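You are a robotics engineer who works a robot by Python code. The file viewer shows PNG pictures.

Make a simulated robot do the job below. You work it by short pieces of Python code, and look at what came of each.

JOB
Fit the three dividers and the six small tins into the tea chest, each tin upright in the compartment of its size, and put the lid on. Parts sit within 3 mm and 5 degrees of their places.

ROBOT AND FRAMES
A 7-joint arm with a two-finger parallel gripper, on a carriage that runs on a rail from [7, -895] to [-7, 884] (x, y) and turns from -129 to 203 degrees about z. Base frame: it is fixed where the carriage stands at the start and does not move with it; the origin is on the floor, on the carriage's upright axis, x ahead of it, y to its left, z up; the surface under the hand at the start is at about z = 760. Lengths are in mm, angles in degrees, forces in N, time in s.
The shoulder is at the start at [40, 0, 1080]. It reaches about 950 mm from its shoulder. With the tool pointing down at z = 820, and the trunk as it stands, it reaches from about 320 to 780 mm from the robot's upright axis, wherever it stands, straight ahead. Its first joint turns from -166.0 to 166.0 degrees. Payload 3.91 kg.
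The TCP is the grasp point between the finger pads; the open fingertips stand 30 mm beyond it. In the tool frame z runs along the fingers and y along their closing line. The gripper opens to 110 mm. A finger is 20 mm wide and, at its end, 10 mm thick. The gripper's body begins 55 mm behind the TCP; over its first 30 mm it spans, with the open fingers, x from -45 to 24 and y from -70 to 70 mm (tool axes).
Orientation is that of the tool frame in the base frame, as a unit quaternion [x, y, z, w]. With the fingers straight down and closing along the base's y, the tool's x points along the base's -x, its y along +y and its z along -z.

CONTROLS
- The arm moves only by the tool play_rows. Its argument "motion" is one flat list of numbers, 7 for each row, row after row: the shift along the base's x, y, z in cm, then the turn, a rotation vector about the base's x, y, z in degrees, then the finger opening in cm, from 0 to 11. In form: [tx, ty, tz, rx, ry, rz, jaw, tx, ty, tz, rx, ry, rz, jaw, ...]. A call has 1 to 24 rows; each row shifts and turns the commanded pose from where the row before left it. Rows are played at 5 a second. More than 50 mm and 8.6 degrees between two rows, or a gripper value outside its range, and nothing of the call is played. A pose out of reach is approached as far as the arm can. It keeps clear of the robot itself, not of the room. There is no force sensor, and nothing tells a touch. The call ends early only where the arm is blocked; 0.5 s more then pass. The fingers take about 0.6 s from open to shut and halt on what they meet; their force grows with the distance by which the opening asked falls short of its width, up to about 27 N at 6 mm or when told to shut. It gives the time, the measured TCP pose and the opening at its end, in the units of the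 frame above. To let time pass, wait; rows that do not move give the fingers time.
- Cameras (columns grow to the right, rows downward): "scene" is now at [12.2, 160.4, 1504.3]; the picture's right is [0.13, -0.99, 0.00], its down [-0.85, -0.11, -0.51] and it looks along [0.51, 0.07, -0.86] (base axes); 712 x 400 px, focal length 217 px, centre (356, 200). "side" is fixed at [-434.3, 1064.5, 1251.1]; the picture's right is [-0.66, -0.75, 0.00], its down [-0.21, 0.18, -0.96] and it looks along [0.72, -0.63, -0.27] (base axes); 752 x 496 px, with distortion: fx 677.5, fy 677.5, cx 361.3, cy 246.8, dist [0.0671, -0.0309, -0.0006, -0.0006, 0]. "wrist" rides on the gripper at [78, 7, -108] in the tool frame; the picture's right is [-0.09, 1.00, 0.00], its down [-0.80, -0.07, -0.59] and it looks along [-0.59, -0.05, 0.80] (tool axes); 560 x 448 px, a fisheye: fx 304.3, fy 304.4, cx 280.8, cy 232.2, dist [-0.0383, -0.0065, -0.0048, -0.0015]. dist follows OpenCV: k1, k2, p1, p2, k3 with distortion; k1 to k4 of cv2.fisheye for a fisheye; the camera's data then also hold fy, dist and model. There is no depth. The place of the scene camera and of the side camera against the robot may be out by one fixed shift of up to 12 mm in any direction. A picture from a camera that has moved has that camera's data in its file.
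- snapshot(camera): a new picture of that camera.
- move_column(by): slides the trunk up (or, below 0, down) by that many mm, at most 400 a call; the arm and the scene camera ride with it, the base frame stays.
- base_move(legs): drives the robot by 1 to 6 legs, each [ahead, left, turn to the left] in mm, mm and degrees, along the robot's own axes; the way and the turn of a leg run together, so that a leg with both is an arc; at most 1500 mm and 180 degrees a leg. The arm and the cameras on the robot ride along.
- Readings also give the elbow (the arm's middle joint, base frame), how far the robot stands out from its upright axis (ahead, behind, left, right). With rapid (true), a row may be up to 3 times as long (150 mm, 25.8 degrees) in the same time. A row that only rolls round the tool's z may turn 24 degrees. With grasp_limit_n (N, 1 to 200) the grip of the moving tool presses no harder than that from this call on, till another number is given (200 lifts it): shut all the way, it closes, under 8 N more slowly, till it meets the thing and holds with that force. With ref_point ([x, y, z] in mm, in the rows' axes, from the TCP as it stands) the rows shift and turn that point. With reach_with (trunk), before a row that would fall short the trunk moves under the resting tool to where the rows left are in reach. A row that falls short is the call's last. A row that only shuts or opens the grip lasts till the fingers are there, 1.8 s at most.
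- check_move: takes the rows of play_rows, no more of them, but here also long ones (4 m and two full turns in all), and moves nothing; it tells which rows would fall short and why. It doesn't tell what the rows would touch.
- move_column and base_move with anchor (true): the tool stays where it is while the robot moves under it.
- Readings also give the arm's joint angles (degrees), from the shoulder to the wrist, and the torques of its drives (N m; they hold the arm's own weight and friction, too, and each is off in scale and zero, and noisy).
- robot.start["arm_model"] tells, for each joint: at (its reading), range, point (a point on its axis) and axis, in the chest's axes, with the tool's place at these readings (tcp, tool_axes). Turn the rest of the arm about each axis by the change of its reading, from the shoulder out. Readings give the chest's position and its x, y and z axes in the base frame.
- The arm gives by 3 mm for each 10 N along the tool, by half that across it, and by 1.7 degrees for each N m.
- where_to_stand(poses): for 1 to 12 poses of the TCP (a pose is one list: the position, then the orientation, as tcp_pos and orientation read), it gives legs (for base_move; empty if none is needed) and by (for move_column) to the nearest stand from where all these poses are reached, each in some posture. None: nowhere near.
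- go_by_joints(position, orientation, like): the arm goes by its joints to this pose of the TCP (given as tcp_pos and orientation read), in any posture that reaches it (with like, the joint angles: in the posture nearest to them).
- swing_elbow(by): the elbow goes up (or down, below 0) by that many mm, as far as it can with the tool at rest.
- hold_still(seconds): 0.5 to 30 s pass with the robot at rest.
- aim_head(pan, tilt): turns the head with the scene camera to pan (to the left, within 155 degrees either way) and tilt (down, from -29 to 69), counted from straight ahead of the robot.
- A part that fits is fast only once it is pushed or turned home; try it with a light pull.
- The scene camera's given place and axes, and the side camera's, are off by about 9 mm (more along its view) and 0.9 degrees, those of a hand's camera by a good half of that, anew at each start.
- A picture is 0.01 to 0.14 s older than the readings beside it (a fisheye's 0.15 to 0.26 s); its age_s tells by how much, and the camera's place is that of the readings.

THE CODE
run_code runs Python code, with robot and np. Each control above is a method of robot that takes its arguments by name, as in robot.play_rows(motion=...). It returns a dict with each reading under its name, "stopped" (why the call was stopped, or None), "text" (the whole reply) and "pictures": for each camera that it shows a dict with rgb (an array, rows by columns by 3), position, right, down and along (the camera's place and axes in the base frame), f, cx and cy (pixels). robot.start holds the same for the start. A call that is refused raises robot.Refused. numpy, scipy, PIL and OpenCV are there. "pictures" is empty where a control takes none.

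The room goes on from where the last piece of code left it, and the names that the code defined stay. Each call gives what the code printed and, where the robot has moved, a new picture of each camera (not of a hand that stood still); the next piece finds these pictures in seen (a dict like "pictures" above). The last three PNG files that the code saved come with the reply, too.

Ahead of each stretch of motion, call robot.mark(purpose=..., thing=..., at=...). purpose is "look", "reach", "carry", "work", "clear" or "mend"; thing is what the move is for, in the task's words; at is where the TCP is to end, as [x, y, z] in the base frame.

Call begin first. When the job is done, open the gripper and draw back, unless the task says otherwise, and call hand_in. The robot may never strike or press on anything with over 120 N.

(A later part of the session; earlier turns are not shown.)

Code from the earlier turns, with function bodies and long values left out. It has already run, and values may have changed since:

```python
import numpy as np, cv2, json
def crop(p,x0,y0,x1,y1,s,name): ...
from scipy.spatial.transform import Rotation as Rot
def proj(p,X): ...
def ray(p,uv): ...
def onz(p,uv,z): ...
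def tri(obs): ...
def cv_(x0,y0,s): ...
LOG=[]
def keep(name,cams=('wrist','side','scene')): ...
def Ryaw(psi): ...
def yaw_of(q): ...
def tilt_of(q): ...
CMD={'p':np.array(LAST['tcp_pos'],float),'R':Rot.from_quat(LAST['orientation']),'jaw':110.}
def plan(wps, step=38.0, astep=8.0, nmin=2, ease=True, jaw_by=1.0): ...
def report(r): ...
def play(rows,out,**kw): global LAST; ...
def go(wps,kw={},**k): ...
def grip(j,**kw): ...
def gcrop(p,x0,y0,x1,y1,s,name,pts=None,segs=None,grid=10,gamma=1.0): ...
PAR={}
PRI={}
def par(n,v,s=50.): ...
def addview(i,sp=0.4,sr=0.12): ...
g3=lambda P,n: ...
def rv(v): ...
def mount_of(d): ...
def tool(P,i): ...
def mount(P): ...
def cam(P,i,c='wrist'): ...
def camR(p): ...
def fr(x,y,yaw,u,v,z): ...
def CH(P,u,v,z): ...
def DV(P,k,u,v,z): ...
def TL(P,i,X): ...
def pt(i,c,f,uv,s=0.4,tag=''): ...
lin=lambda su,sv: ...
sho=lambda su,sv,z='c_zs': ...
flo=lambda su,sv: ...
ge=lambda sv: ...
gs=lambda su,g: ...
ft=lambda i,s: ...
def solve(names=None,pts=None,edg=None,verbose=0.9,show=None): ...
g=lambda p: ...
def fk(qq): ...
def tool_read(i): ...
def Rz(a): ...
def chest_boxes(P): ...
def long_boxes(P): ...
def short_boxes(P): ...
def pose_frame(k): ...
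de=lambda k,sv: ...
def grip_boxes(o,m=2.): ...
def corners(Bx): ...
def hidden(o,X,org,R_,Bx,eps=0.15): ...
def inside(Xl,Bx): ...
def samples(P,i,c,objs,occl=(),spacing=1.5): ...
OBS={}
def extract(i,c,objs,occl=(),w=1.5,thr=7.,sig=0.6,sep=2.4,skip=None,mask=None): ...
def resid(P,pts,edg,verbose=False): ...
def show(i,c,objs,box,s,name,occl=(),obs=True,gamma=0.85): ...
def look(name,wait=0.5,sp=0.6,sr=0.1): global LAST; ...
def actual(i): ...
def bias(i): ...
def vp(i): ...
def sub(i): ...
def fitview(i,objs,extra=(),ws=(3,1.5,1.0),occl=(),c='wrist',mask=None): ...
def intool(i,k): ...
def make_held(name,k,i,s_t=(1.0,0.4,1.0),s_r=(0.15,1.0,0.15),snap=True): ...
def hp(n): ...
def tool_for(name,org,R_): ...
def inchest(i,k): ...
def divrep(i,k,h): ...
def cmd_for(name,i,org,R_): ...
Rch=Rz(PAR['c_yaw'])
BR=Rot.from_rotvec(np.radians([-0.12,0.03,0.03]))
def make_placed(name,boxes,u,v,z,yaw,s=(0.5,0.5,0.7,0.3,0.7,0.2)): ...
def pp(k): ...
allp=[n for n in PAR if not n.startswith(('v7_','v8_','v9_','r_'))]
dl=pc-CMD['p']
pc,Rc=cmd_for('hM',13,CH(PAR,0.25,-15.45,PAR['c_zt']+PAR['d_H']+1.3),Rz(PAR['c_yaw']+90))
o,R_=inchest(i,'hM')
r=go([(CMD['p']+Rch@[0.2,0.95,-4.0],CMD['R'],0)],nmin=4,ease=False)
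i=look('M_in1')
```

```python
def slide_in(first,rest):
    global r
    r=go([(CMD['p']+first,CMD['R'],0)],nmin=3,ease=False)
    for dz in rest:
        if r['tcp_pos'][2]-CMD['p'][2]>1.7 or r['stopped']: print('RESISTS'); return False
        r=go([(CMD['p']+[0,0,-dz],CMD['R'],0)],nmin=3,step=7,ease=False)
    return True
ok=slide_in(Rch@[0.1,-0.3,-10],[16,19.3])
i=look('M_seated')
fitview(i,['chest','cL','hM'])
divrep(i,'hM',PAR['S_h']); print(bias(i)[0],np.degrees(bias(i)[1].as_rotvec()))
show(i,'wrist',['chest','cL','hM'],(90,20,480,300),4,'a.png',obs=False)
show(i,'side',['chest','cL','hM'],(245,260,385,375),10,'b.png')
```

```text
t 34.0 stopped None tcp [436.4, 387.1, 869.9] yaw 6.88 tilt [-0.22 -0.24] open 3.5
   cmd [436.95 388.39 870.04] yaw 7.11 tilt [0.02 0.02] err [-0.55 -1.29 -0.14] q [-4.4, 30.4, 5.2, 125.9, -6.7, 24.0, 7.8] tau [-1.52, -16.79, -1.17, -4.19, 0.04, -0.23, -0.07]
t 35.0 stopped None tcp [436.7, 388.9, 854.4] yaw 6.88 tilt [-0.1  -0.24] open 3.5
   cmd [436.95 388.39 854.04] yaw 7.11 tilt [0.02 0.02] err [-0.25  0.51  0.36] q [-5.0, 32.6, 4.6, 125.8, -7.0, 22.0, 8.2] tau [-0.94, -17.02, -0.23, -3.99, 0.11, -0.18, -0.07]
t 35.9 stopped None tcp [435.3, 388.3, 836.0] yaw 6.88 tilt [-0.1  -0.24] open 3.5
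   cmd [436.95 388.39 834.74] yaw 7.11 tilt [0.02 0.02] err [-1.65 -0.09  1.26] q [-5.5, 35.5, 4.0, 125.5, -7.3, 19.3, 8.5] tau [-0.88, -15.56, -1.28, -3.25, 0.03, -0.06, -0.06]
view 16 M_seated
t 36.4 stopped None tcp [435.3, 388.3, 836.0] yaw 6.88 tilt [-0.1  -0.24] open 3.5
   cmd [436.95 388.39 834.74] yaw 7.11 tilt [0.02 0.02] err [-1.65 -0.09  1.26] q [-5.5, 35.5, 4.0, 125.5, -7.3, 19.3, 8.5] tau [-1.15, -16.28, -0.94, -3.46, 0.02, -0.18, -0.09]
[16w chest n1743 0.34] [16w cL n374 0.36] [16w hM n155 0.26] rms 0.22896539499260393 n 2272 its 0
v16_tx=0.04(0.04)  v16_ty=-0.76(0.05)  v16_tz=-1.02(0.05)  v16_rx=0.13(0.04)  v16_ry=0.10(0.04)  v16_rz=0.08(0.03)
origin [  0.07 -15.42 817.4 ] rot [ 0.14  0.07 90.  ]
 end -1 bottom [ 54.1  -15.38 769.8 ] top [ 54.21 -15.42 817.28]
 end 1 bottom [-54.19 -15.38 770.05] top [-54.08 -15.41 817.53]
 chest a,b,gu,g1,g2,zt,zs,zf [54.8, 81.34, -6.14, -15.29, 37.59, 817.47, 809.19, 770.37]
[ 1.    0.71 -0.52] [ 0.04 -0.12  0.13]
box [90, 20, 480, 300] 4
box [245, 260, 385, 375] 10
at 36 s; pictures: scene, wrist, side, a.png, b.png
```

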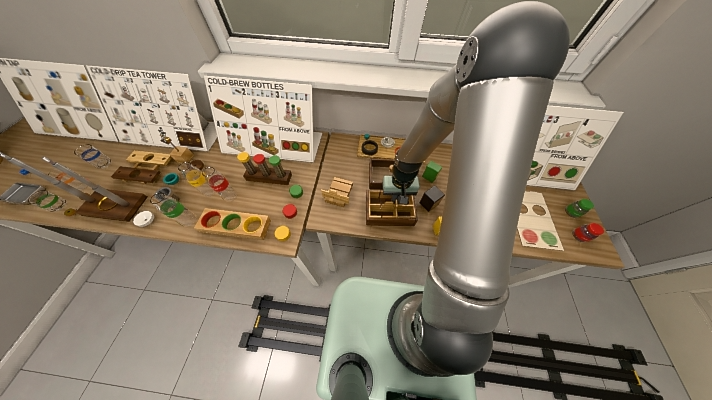

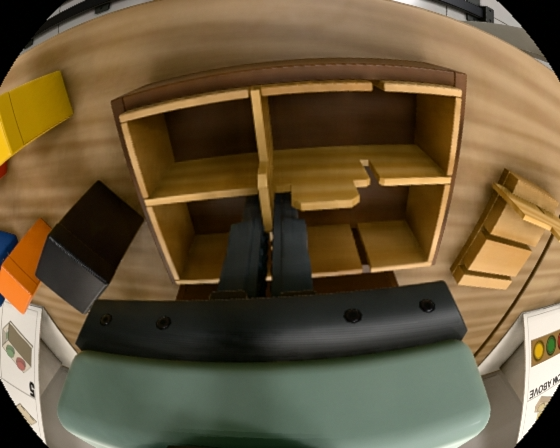

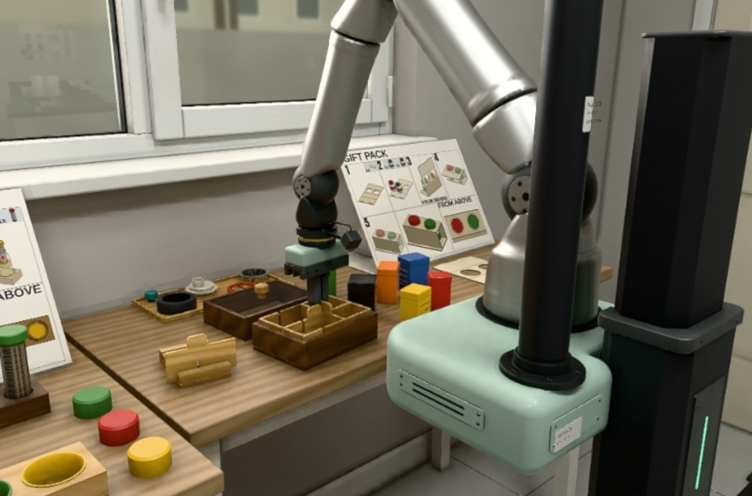

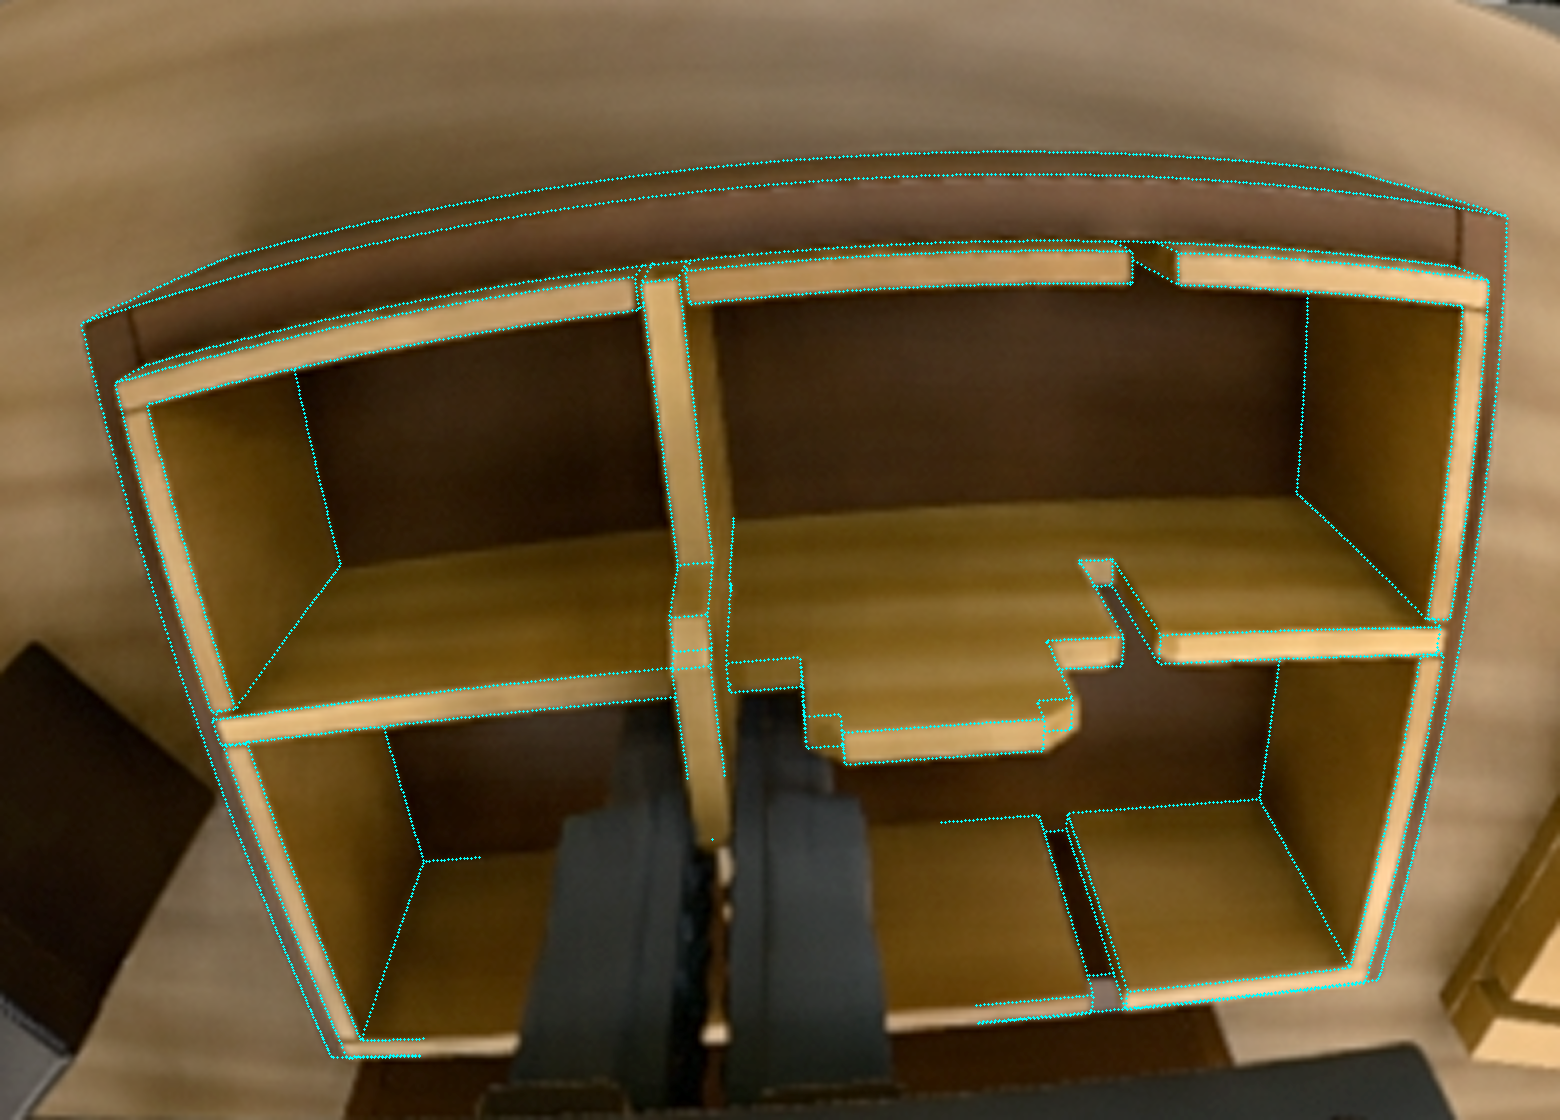

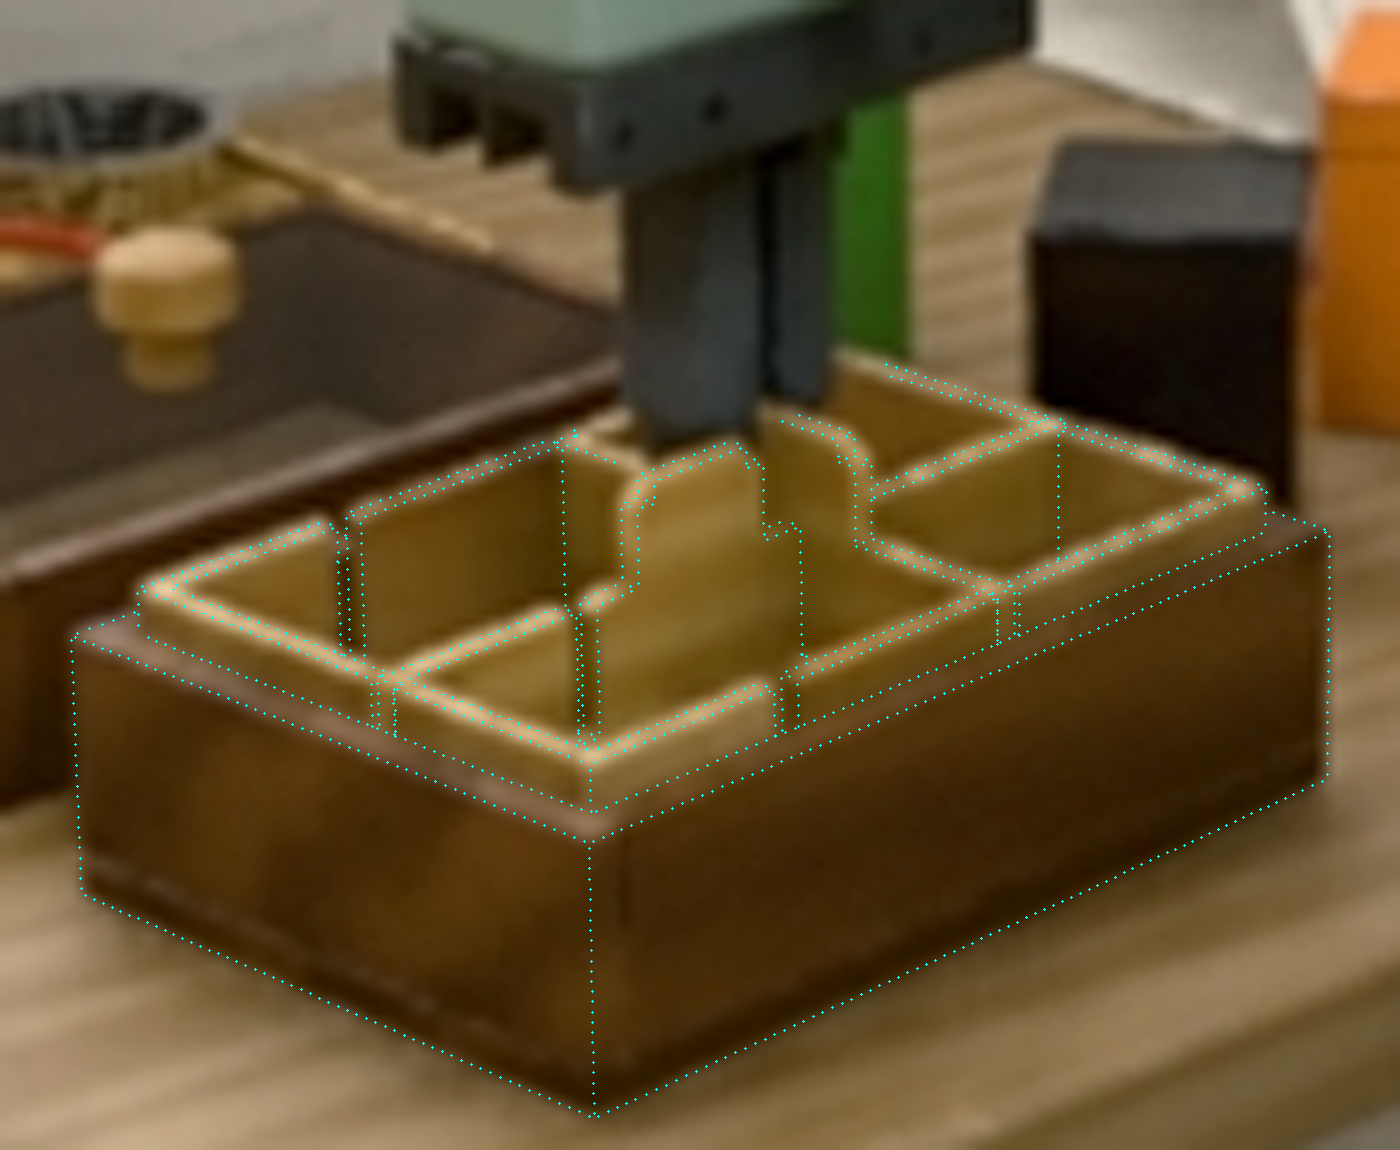

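```python
make_placed('cM',short_boxes,0.07,-15.4,0,90)
robot.mark(purpose='clear',thing='short divider',at=[float(x) for x in CMD['p']+[0,0,45]])
r=grip(18)
BI=np.array([0.6,0.2,0.2])
tgt=DV(PAR,'F',0,-11,PAR['F_zt']+17); psi=PAR['F_yaw']-90; print(tgt,psi)
robot.mark(purpose='reach',thing='second short divider',at=[float(x) for x in tgt])
p0=CMD['p'].copy(); Rg=BR*Ryaw(psi)
r=go([(p0+[0,0,38],CMD['R'],18),(p0+[0,12,52],BR*Ryaw(0),20),(tgt+BI+[-2,-12,56],BR*Ryaw(psi+4),20),(tgt+BI+[0,0,40],Rg,20),(tgt+BI,Rg,14)],step=30)
i=look('pregrasp_F')
fitview(i,['F'],occl=['rack'])
o,R_=intool(i,'F'); print(o); print(np.degrees(R_)); print(bias(i)[0],np.degrees(bias(i)[1].as_rotvec()))
show(i,'wrist',['F'],(130,60,370,300),5,'a.png',occl=['rack'],obs=False)
```

```text
t 37.2 stopped None tcp [436.6, 388.6, 833.3] yaw 6.88 tilt [-0.1  -0.24] open 18.5
   cmd [436.95 388.39 834.74] yaw 7.11 tilt [0.02 0.02] err [-0.35  0.21 -1.44] q [-5.5, 35.7, 4.0, 125.5, -7.4, 19.2, 8.5] tau [-1.78, -17.86, -0.77, -3.7, 0.05, -0.1, -0.03]
[436.3  601.05 832.65] -100.01638379636795
t 41.4 stopped None tcp [436.0, 602.1, 834.8] yaw -99.98 tilt [-0.01 -0.16] open 13.5
   cmd [436.9  601.25 832.85] yaw -99.99 tilt [-0.03 -0.12] err [-0.9   0.85  1.95] q [-50.0, 43.6, -19.0, 109.8, 25.6, 31.0, 113.3] tau [-1.05, -20.6, -2.66, -4.46, 0.19, -0.24, -0.16]
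view 17 pregrasp_F
t 41.9 stopped None tcp [436.1, 602.0, 834.7] yaw -99.82 tilt [ 0.07 -0.09] open 13.5
   cmd [436.9  601.25 832.85] yaw -99.99 tilt [-0.03 -0.12] err [-0.8   0.75  1.85] q [-50.0, 43.6, -19.0, 109.8, 25.6, 31.0, 113.2] tau [-1.33, -20.6, -3.54, -4.74, 0.13, -0.07, -0.02]
[17w F n219 0.37] rms 0.33488999549160015 n 219 its 1
v17_tx=1.15(0.08)  v17_ty=0.32(0.13)  v17_tz=-0.69(0.33)  v17_rx=0.01(0.09)  v17_ry=0.05(0.08)  v17_rz=0.00(0.07)
[ 9.76 -0.69 18.77]
[[ -0.19  57.29  -0.23]
 [ 57.3    0.19   0.18]
 [  0.18  -0.23 -57.3 ]]
[-0.35 -0.97 -1.6 ] [ 0.08 -0.03 -0.16]
box [130, 60, 370, 300] 5
at 42 s; pictures: scene, wrist, side, a.png
```

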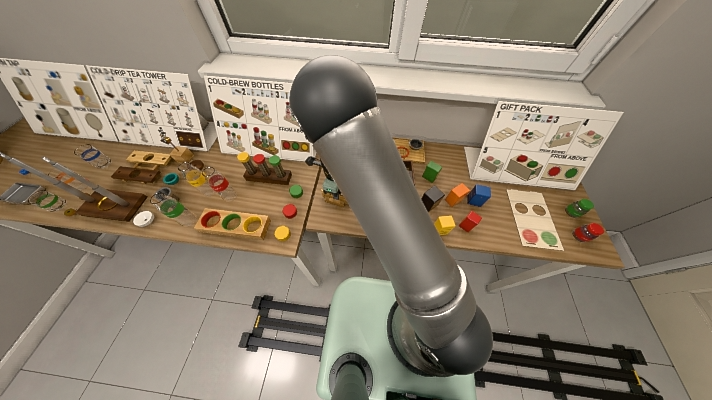

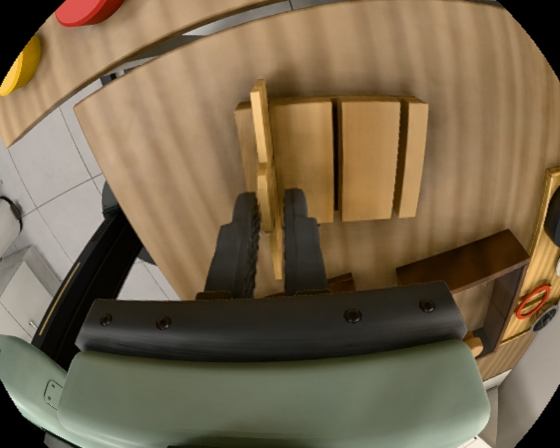

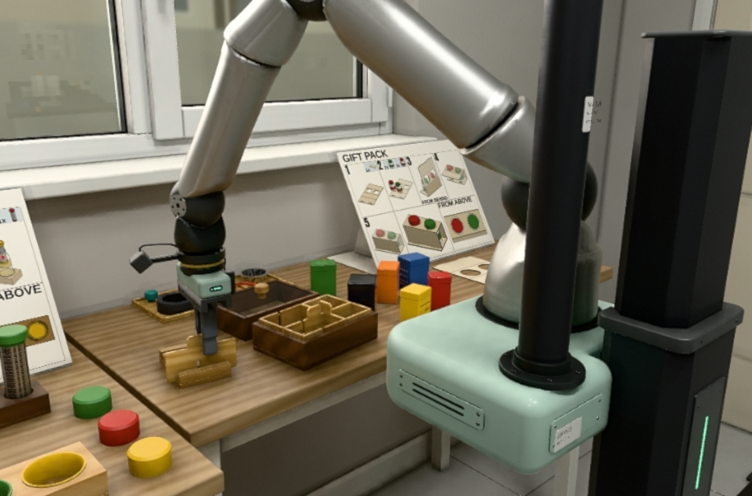

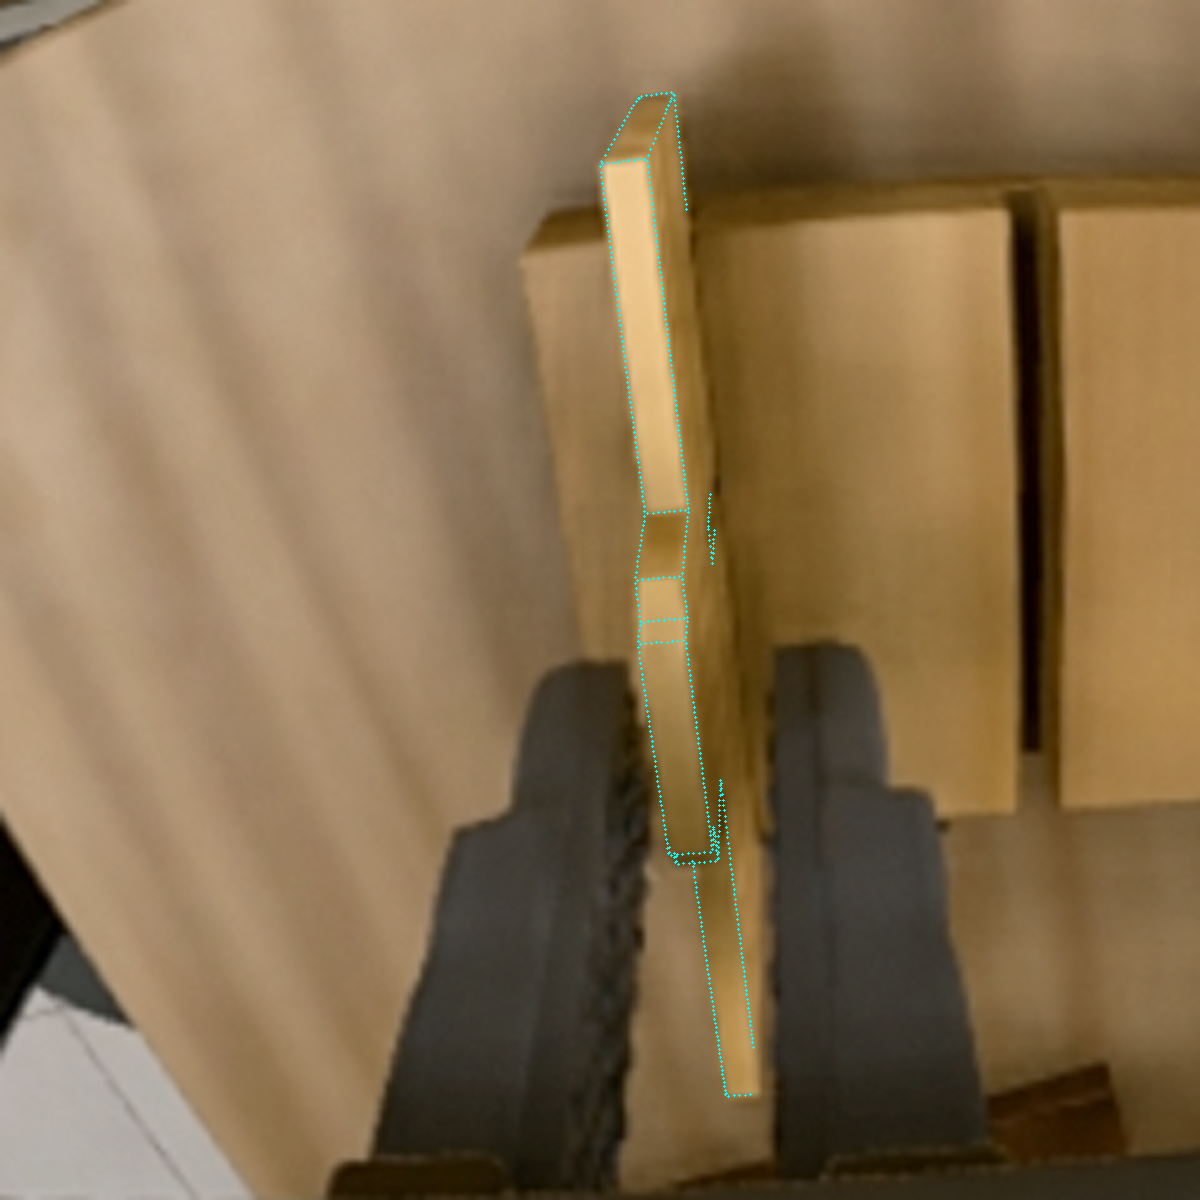

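```python
make_held('hF','F',17); PAR['hF_ty']=-0.22; PRI['hF_ty']=(-0.22,0.2)
r=grip(0)
assert 1.0<r['opening']<5
BI=np.array([0.9,0.5,0.1]); BR=Rot.from_rotvec(np.radians([0.05,-0.03,0.1]))
G2=37.45
p_t,R_t=tool_for('hF',CH(PAR,0.2,G2,PAR['c_zt']+PAR['d_H']+3.5),Rz(PAR['c_yaw']+90)); print(p_t,yaw_of(R_t.as_quat()))
robot.mark(purpose='carry',thing='second short divider',at=[float(x) for x in p_t-[0,0,51]])
p0=CMD['p'].copy(); Rg=BR*R_t
r=go([(p0+[0,0,28],CMD['R'],0),(p0+[0,-8,55],BR*Ryaw(-96),0),(p0+[-2,-45,76],BR*Ryaw(-70),0),(p_t+BI+[0,10,25],BR*Ryaw(3),0),(p_t+BI+[0,0,16],Rg,0)],step=30)
r=go([(p_t+BI,Rg,0)],step=6)
i=look('F_over_chest')
fitview(i,['chest','cL','cM','hF'],extra=hp('hF')+pp('cL')+pp('cM'))
divrep(i,'hF',PAR['S_h']); print(bias(i)[0],np.degrees(bias(i)[1].as_rotvec()))
show(i,'wrist',['chest','cL','cM','hF'],(50,20,410,260),4,'a.png',obs=False)
gcrop(LOG[i]['wrist'],230,55,290,105,20,'c.png',gamma=0.7)
```

```text
t 42.4 stopped None tcp [436.1, 602.0, 834.7] yaw -99.82 tilt [ 0.07 -0.09] open 2.8
   cmd [436.9  601.25 832.85] yaw -99.99 tilt [-0.03 -0.12] err [-0.8   0.75  1.85] q [-50.0, 43.6, -19.0, 109.8, 25.6, 31.0, 113.2] tau [-1.49, -19.93, -3.29, -5.03, 0.05, -0.13, -0.05]
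[428.56 440.05 887.22] 7.0148594512560125
t 46.1 stopped None tcp [429.8, 440.5, 904.3] yaw 7.34 tilt [-0.01  0.23] open 2.8
   cmd [429.46 440.55 903.32] yaw 7.11 tilt [0.03 0.05] err [ 0.34 -0.05  0.98] q [-13.7, 26.0, 2.8, 125.0, -2.2, 29.1, 10.6] tau [-1.94, -15.55, -1.16, -4.93, -0.01, -0.24, -0.1]
t 47.2 stopped None tcp [429.3, 439.8, 888.2] yaw 7.34 tilt [-0.12  0.11] open 2.8
   cmd [429.46 440.55 887.32] yaw 7.11 tilt [0.03 0.05] err [-0.16 -0.75  0.88] q [-13.9, 28.2, 2.6, 125.2, -2.4, 26.7, 10.9] tau [-1.12, -16.78, -1.41, -4.92, 0.03, -0.1, -0.06]
view 18 F_over_chest
t 47.7 stopped None tcp [429.2, 439.8, 888.4] yaw 7.34 tilt [-0.12  0.11] open 2.8
   cmd [429.46 440.55 887.32] yaw 7.11 tilt [0.03 0.05] err [-0.26 -0.75  1.08] q [-13.9, 28.2, 2.6, 125.2, -2.4, 26.8, 10.9] tau [-1.39, -16.92, -0.78, -5.15, 0.07, -0.06, -0.12]
[18w chest n865 0.35] [18w cL n221 0.22] [18w cM n159 0.20] [18w hF n201 0.26] rms 0.2105524872034101 n 1446 its 1
v18_tx=-0.75(0.12)  v18_ty=-0.45(0.14)  v18_tz=-0.27(0.15)  v18_rx=0.02(0.07)  v18_ry=-0.02(0.07)  v18_rz=-0.03(0.04)  hF_tx=9.87(0.18)  hF_ty=-0.20(0.07)  hF_tz=18.32(0.58)  hF_rx=-0.02(0.08)  hF_ry=-0.01(0.35)  hF_rz=-0.02(0.10)  cL_u=-5.64(0.21)  cL_v=-0.24(0.17)  cL_z=0.04(0.51)  cL_yaw=-0.05(0.11)  cL_lean=-0.12(0.32)  cL_pitch=0.03(0.19)  cM_u=0.01(0.28)  cM_v=-15.47(0.21)  cM_z=0.13(0.55)  cM_yaw=89.99(0.14)  cM_lean=0.22(0.35)  cM_pitch=-0.00(0.19)
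origin [  0.18  36.39 869.79] rot [ 0.16 -0.15 90.19]
 end -1 bottom [ 54.32  36.73 822.31] top [ 54.33  36.57 869.78]
 end 1 bottom [-53.97  36.38 822.32] top [-53.97  36.21 869.8 ]
 chest a,b,gu,g1,g2,zt,zs,zf [54.8, 81.34, -6.14, -15.29, 37.59, 817.47, 809.19, 770.37]
[ 0.66  1.59 -0.79] [-0.13 -0.07 -0.07]
box [50, 20, 410, 260] 4
at 48 s; pictures: scene, wrist, side, a.png, c.png
```

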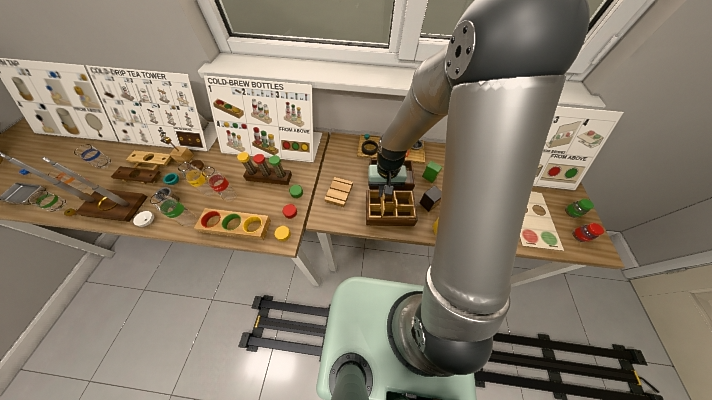

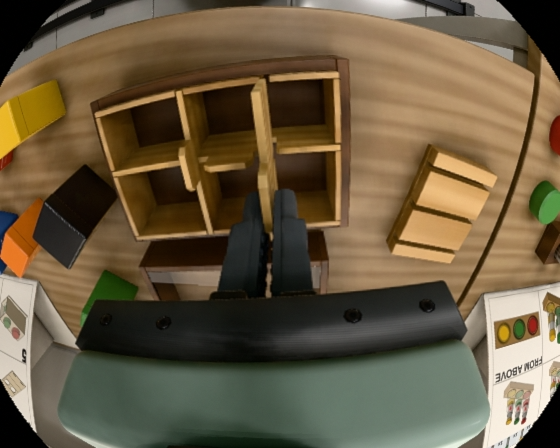

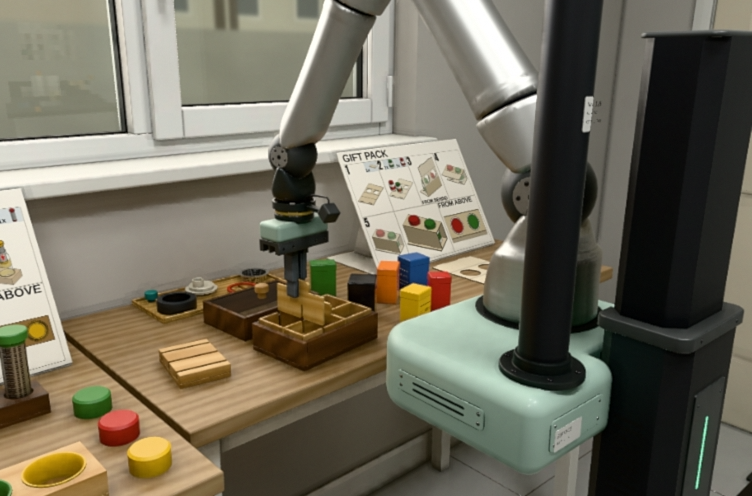

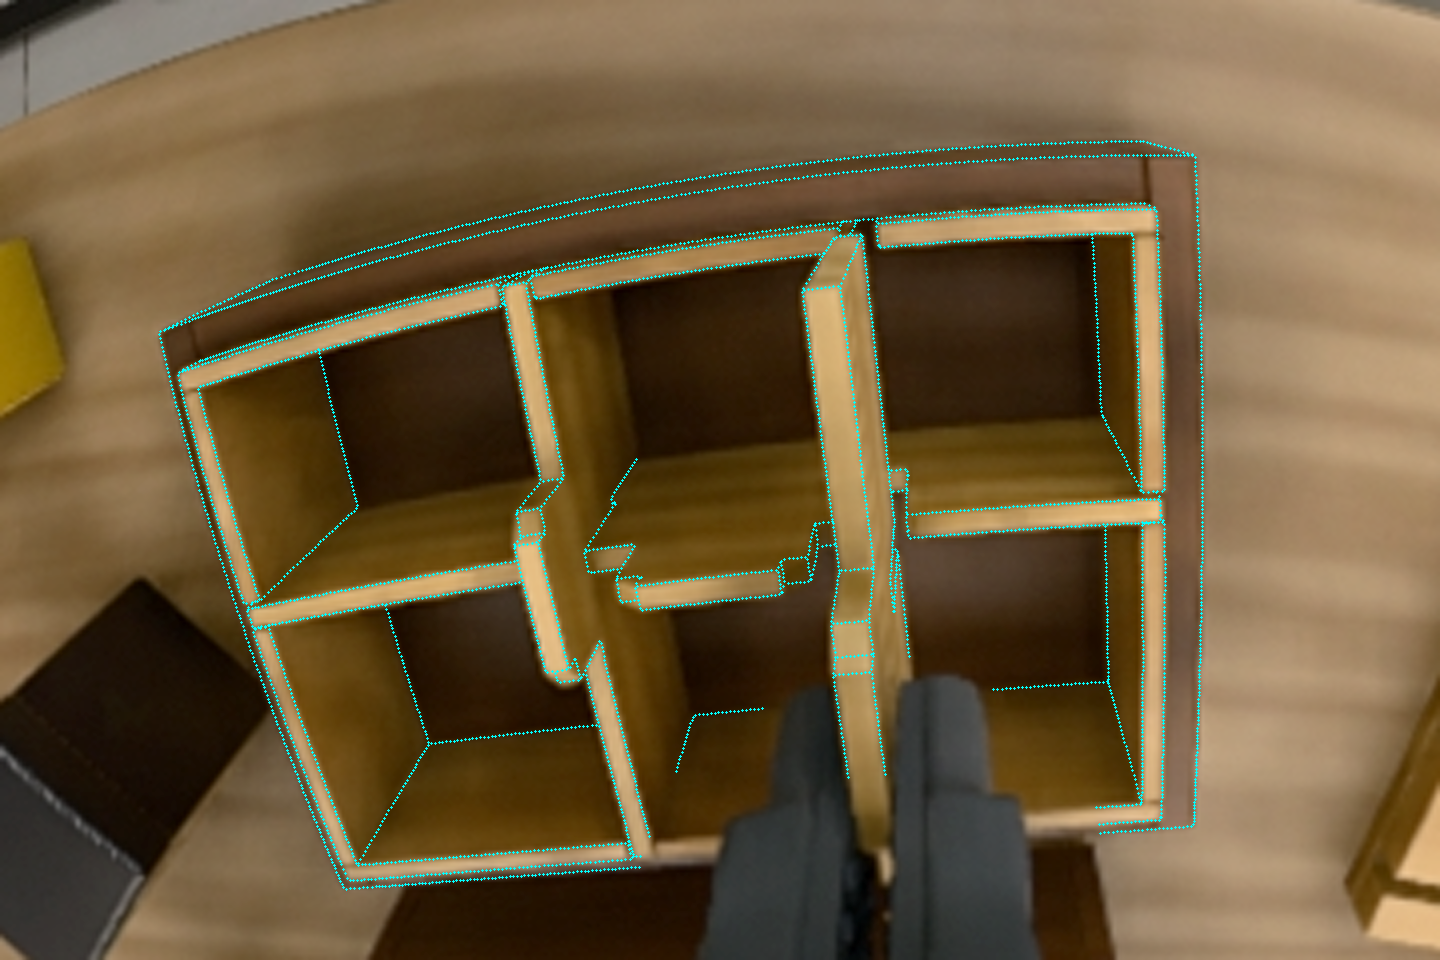

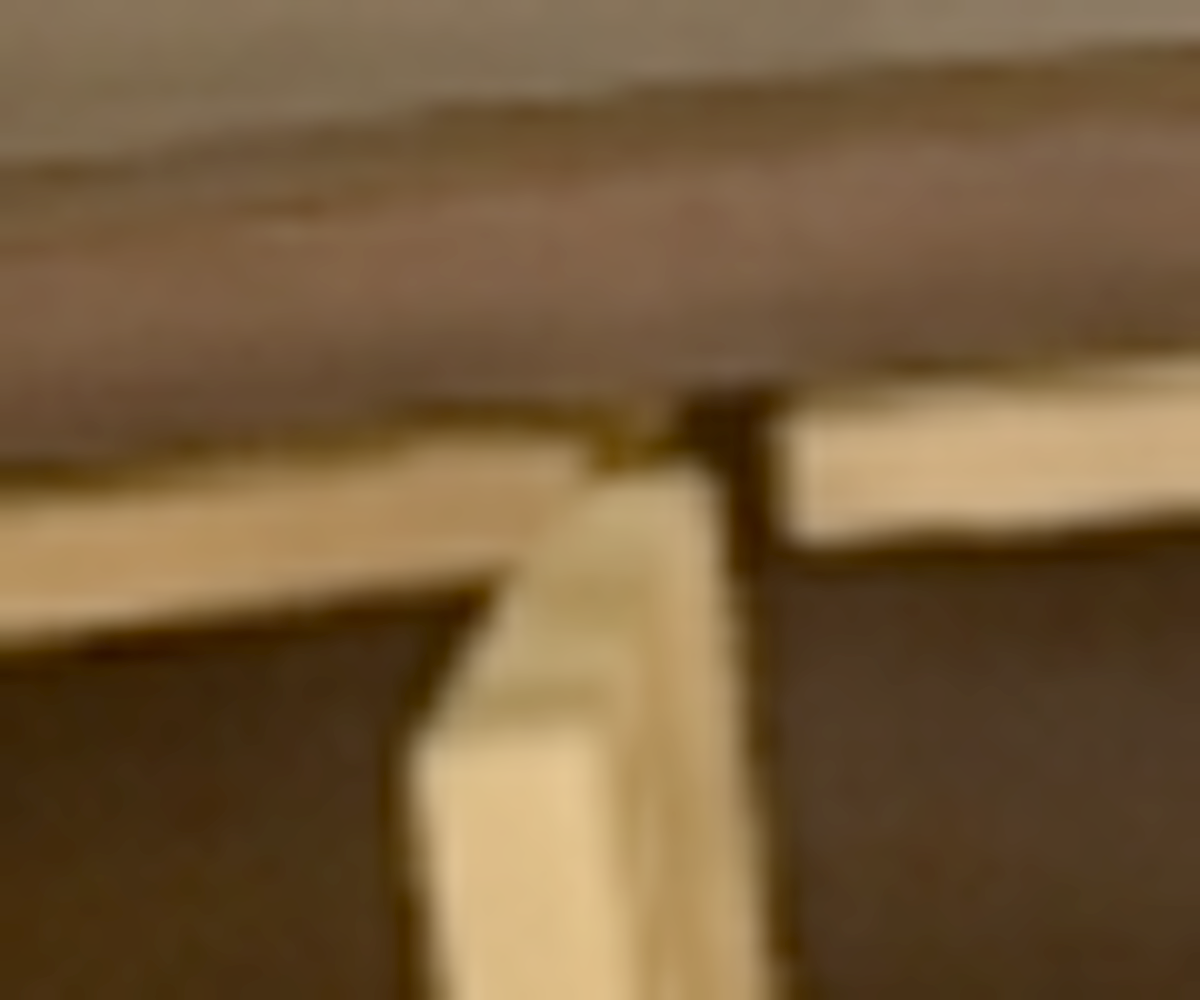

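```python
r=go([(CMD['p']+Rch@[0.0,0.3,-3.2],Rot.from_euler('z',-0.15,degrees=True)*CMD['R'],0)],nmin=3,ease=False)
i=look('F_low')
fitview(i,['chest','cL','cM','hF'])
divrep(i,'hF',PAR['S_h']); print(bias(i)[0],np.degrees(bias(i)[1].as_rotvec()))
gcrop(LOG[i]['wrist'],230,55,290,105,20,'c.png',gamma=0.7)
```

```text
t 48.5 stopped None tcp [428.6, 441.2, 883.9] yaw 7.34 tilt [-0.12  0.11] open 2.8
   cmd [429.42 440.85 884.12] yaw 6.96 tilt [0.03 0.05] err [-0.82  0.35 -0.22] q [-14.2, 28.7, 2.5, 125.2, -2.4, 26.2, 11.1] tau [-1.2, -16.41, -0.97, -4.72, 0.08, -0.16, -0.04]
view 19 F_low
t 49.0 stopped None tcp [428.6, 441.1, 883.9] yaw 7.34 tilt [-0.12  0.11] open 2.8
   cmd [429.42 440.85 884.12] yaw 6.96 tilt [0.03 0.05] err [-0.82  0.25 -0.22] q [-14.2, 28.7, 2.5, 125.2, -2.4, 26.2, 11.1] tau [-0.96, -16.55, -0.82, -4.92, 0.07, -0.09, -0.08]
[19w chest n845 0.33] [19w cL n222 0.23] [19w cM n163 0.19] [19w hF n196 0.28] rms 0.20658192825398575 n 1426 its 0
v19_tx=-0.43(0.10)  v19_ty=-0.39(0.09)  v19_tz=-0.01(0.11)  v19_rx=0.04(0.06)  v19_ry=0.01(0.07)  v19_rz=-0.05(0.04)
origin [ -0.12  38.06 865.86] rot [ 0.13 -0.14 90.2 ]
 end -1 bottom [ 54.03  38.39 818.38] top [ 54.03  38.25 865.86]
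 end 1 bottom [-54.27  38.01 818.38] top [-54.27  37.87 865.86]
 chest a,b,gu,g1,g2,zt,zs,zf [54.8, 81.34, -6.14, -15.29, 37.59, 817.47, 809.19, 770.37]
[ 1.13  0.26 -0.06] [-0.1  -0.06 -0.23]
at 49 s; pictures: scene, wrist, side, c.png
```

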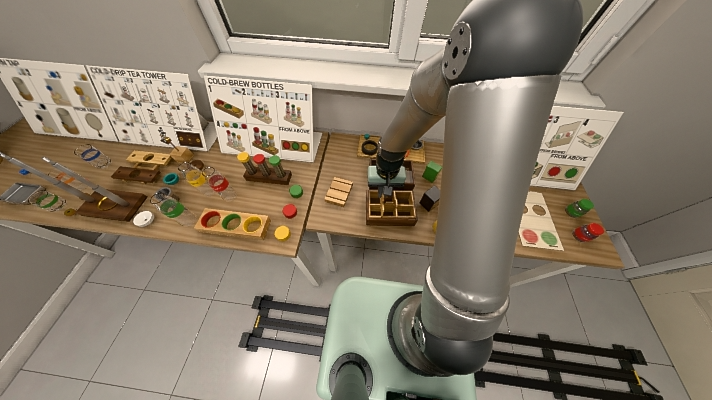

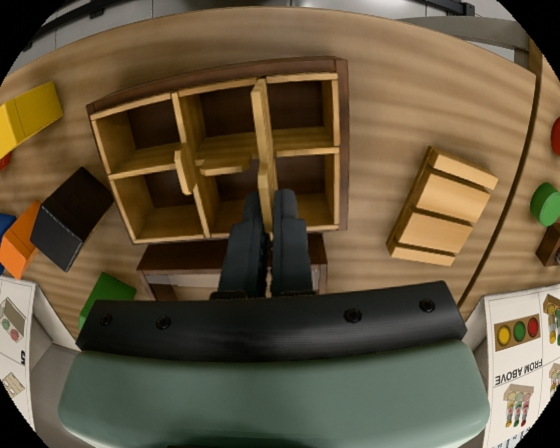

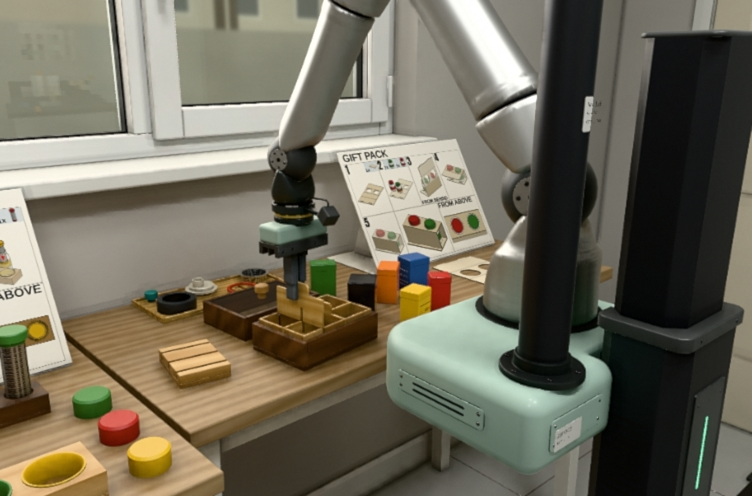

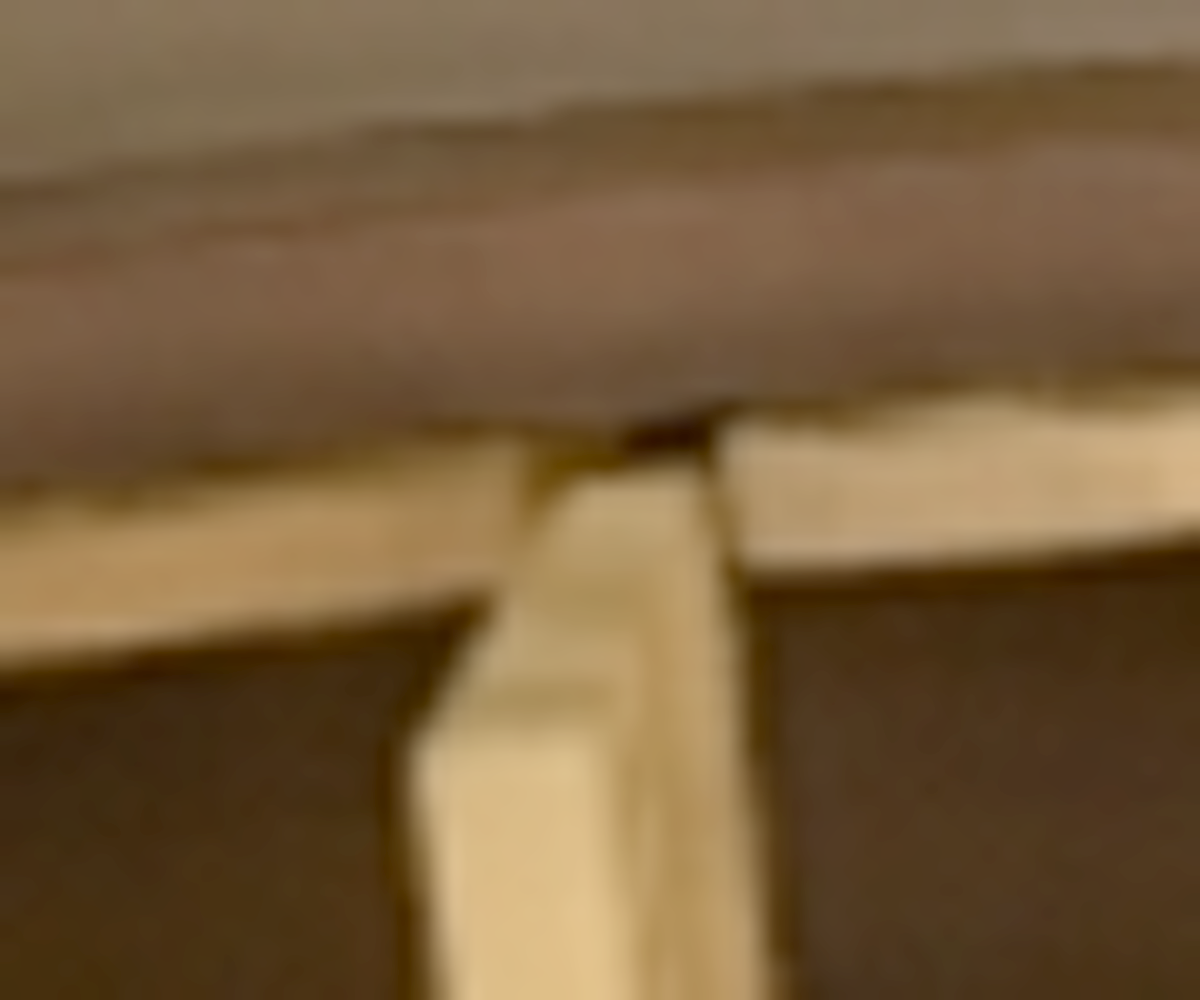

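```python
r=go([(CMD['p']+Rch@[0.1,-0.4,-3.8],CMD['R'],0)],nmin=4,ease=False)
i=look('F_in1')
fitview(i,['chest','cL','cM','hF'])
divrep(i,'hF',PAR['S_h']); print(bias(i)[0],np.degrees(bias(i)[1].as_rotvec()))
o,R_=inchest(i,'hF')
if o[2]-PAR['d_H']<PAR['c_zt']-1.8 and abs(o[1]-37.6)<0.9:
    dep=o[2]-PAR['c_zt']+0.7
    ok=slide_in(Rch@[0.0,0.0,-10],[16,dep-26])
    i=look('F_seated')
    fitview(i,['chest','cL','cM','hF'])
    divrep(i,'hF',PAR['S_h']); print(bias(i)[0],np.degrees(bias(i)[1].as_rotvec()))
show(i,'wrist',['chest','cL','cM','hF'],(20,20,410,300),4,'a.png',obs=False)
show(i,'side',['chest','cL','cM','hF'],(245,260,385,375),10,'b.png')
```

```text
t 50.2 stopped None tcp [428.3, 439.9, 880.0] yaw 7.34 tilt [-0.01  0.11] open 2.8
   cmd [429.57 440.47 880.32] yaw 6.96 tilt [0.03 0.05] err [-1.27 -0.57 -0.32] q [-14.3, 29.2, 2.4, 125.2, -2.5, 25.6, 11.2] tau [-1.14, -16.35, -0.43, -4.9, 0.23, -0.12, -0.12]
view 20 F_in1
t 50.7 stopped None tcp [428.4, 439.9, 880.0] yaw 7.34 tilt [-0.01  0.11] open 2.8
   cmd [429.57 440.47 880.32] yaw 6.96 tilt [0.03 0.05] err [-1.17 -0.57 -0.32] q [-14.3, 29.2, 2.4, 125.2, -2.5, 25.6, 11.2] tau [-1.47, -16.96, -0.93, -4.82, 0.14, -0.08, -0.03]
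[20w chest n883 0.33] [20w cL n227 0.22] [20w cM n168 0.21] [20w hF n196 0.28] rms 0.21029991233734402 n 1474 its 0
v20_tx=-0.46(0.09)  v20_ty=-0.06(0.09)  v20_tz=-0.12(0.11)  v20_rx=0.06(0.06)  v20_ry=0.01(0.07)  v20_rz=-0.07(0.04)
origin [ -0.11  37.63 861.94] rot [ 0.1  -0.15 90.18]
 end -1 bottom [ 54.06  37.94 814.49] top [ 54.03  37.8  861.96]
 end 1 bottom [-54.24  37.6  814.43] top [-54.26  37.46 861.91]
 chest a,b,gu,g1,g2,zt,zs,zf [54.8, 81.34, -6.14, -15.29, 37.59, 817.47, 809.19, 770.37]
[1.23 0.3  0.06] [-0.1  -0.03 -0.21]
t 51.5 stopped None tcp [429.0, 440.9, 870.1] yaw 7.34 tilt [-0.12  0.11] open 2.8
   cmd [429.57 440.47 870.32] yaw 6.96 tilt [0.03 0.05] err [-0.57  0.43 -0.22] q [-14.3, 30.5, 2.3, 125.2, -2.5, 24.4, 11.2] tau [-1.62, -16.64, -1.18, -4.47, 0.02, -0.14, -0.04]
t 52.4 stopped None tcp [428.5, 441.4, 855.0] yaw 7.34 tilt [-0.13  0.22] open 2.8
   cmd [429.57 440.47 854.32] yaw 6.96 tilt [0.03 0.05] err [-1.07  0.93  0.68] q [-14.5, 32.9, 2.2, 125.1, -2.7, 22.2, 11.4] tau [-1.89, -16.65, -1.08, -4.02, 0.06, -0.19, -0.04]
t 53.6 stopped None tcp [430.0, 440.6, 837.1] yaw 7.34 tilt [-0.01  0.11] open 2.8
   cmd [429.57 440.47 835.15] yaw 6.96 tilt [0.03 0.05] err [0.43 0.13 1.95] q [-14.6, 35.5, 1.9, 124.8, -2.8, 19.8, 11.4] tau [-0.65, -18.08, -0.37, -4.13, 0.08, -0.14, -0.16]
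view 21 F_seated
t 54.1 stopped None tcp [429.9, 440.5, 837.1] yaw 7.34 tilt [-0.01  0.11] open 2.8
   cmd [429.57 440.47 835.15] yaw 6.96 tilt [0.03 0.05] err [0.33 0.03 1.95] q [-14.6, 35.5, 1.9, 124.8, -2.8, 19.8, 11.4] tau [-1.3, -17.72, -0.84, -3.77, 0.11, -0.07, -0.03]
[21w chest n1520 0.33] [21w cL n279 0.35] [21w cM n218 0.20] [21w hF n189 0.25] rms 0.21543737841228933 n 2206 its 1
v21_tx=-0.71(0.04)  v21_ty=-0.81(0.04)  v21_tz=-0.09(0.07)  v21_rx=0.08(0.04)  v21_ry=0.11(0.05)  v21_rz=-0.26(0.03)
origin [  0.45  37.07 818.8 ] rot [ 0.25 -0.18 90.03]
 end -1 bottom [ 54.56  37.32 771.28] top [ 54.6   37.1  818.75]
 end 1 bottom [-53.74  37.27 771.36] top [-53.7   37.04 818.84]
 chest a,b,gu,g1,g2,zt,zs,zf [54.8, 81.34, -6.14, -15.29, 37.59, 817.47, 809.19, 770.37]
[ 0.57  0.85 -1.95] [-0.2  -0.12 -0.06]
box [20, 20, 410, 300] 4
box [245, 260, 385, 375] 10
at 54 s; pictures: scene, wrist, side, a.png, b.png
```

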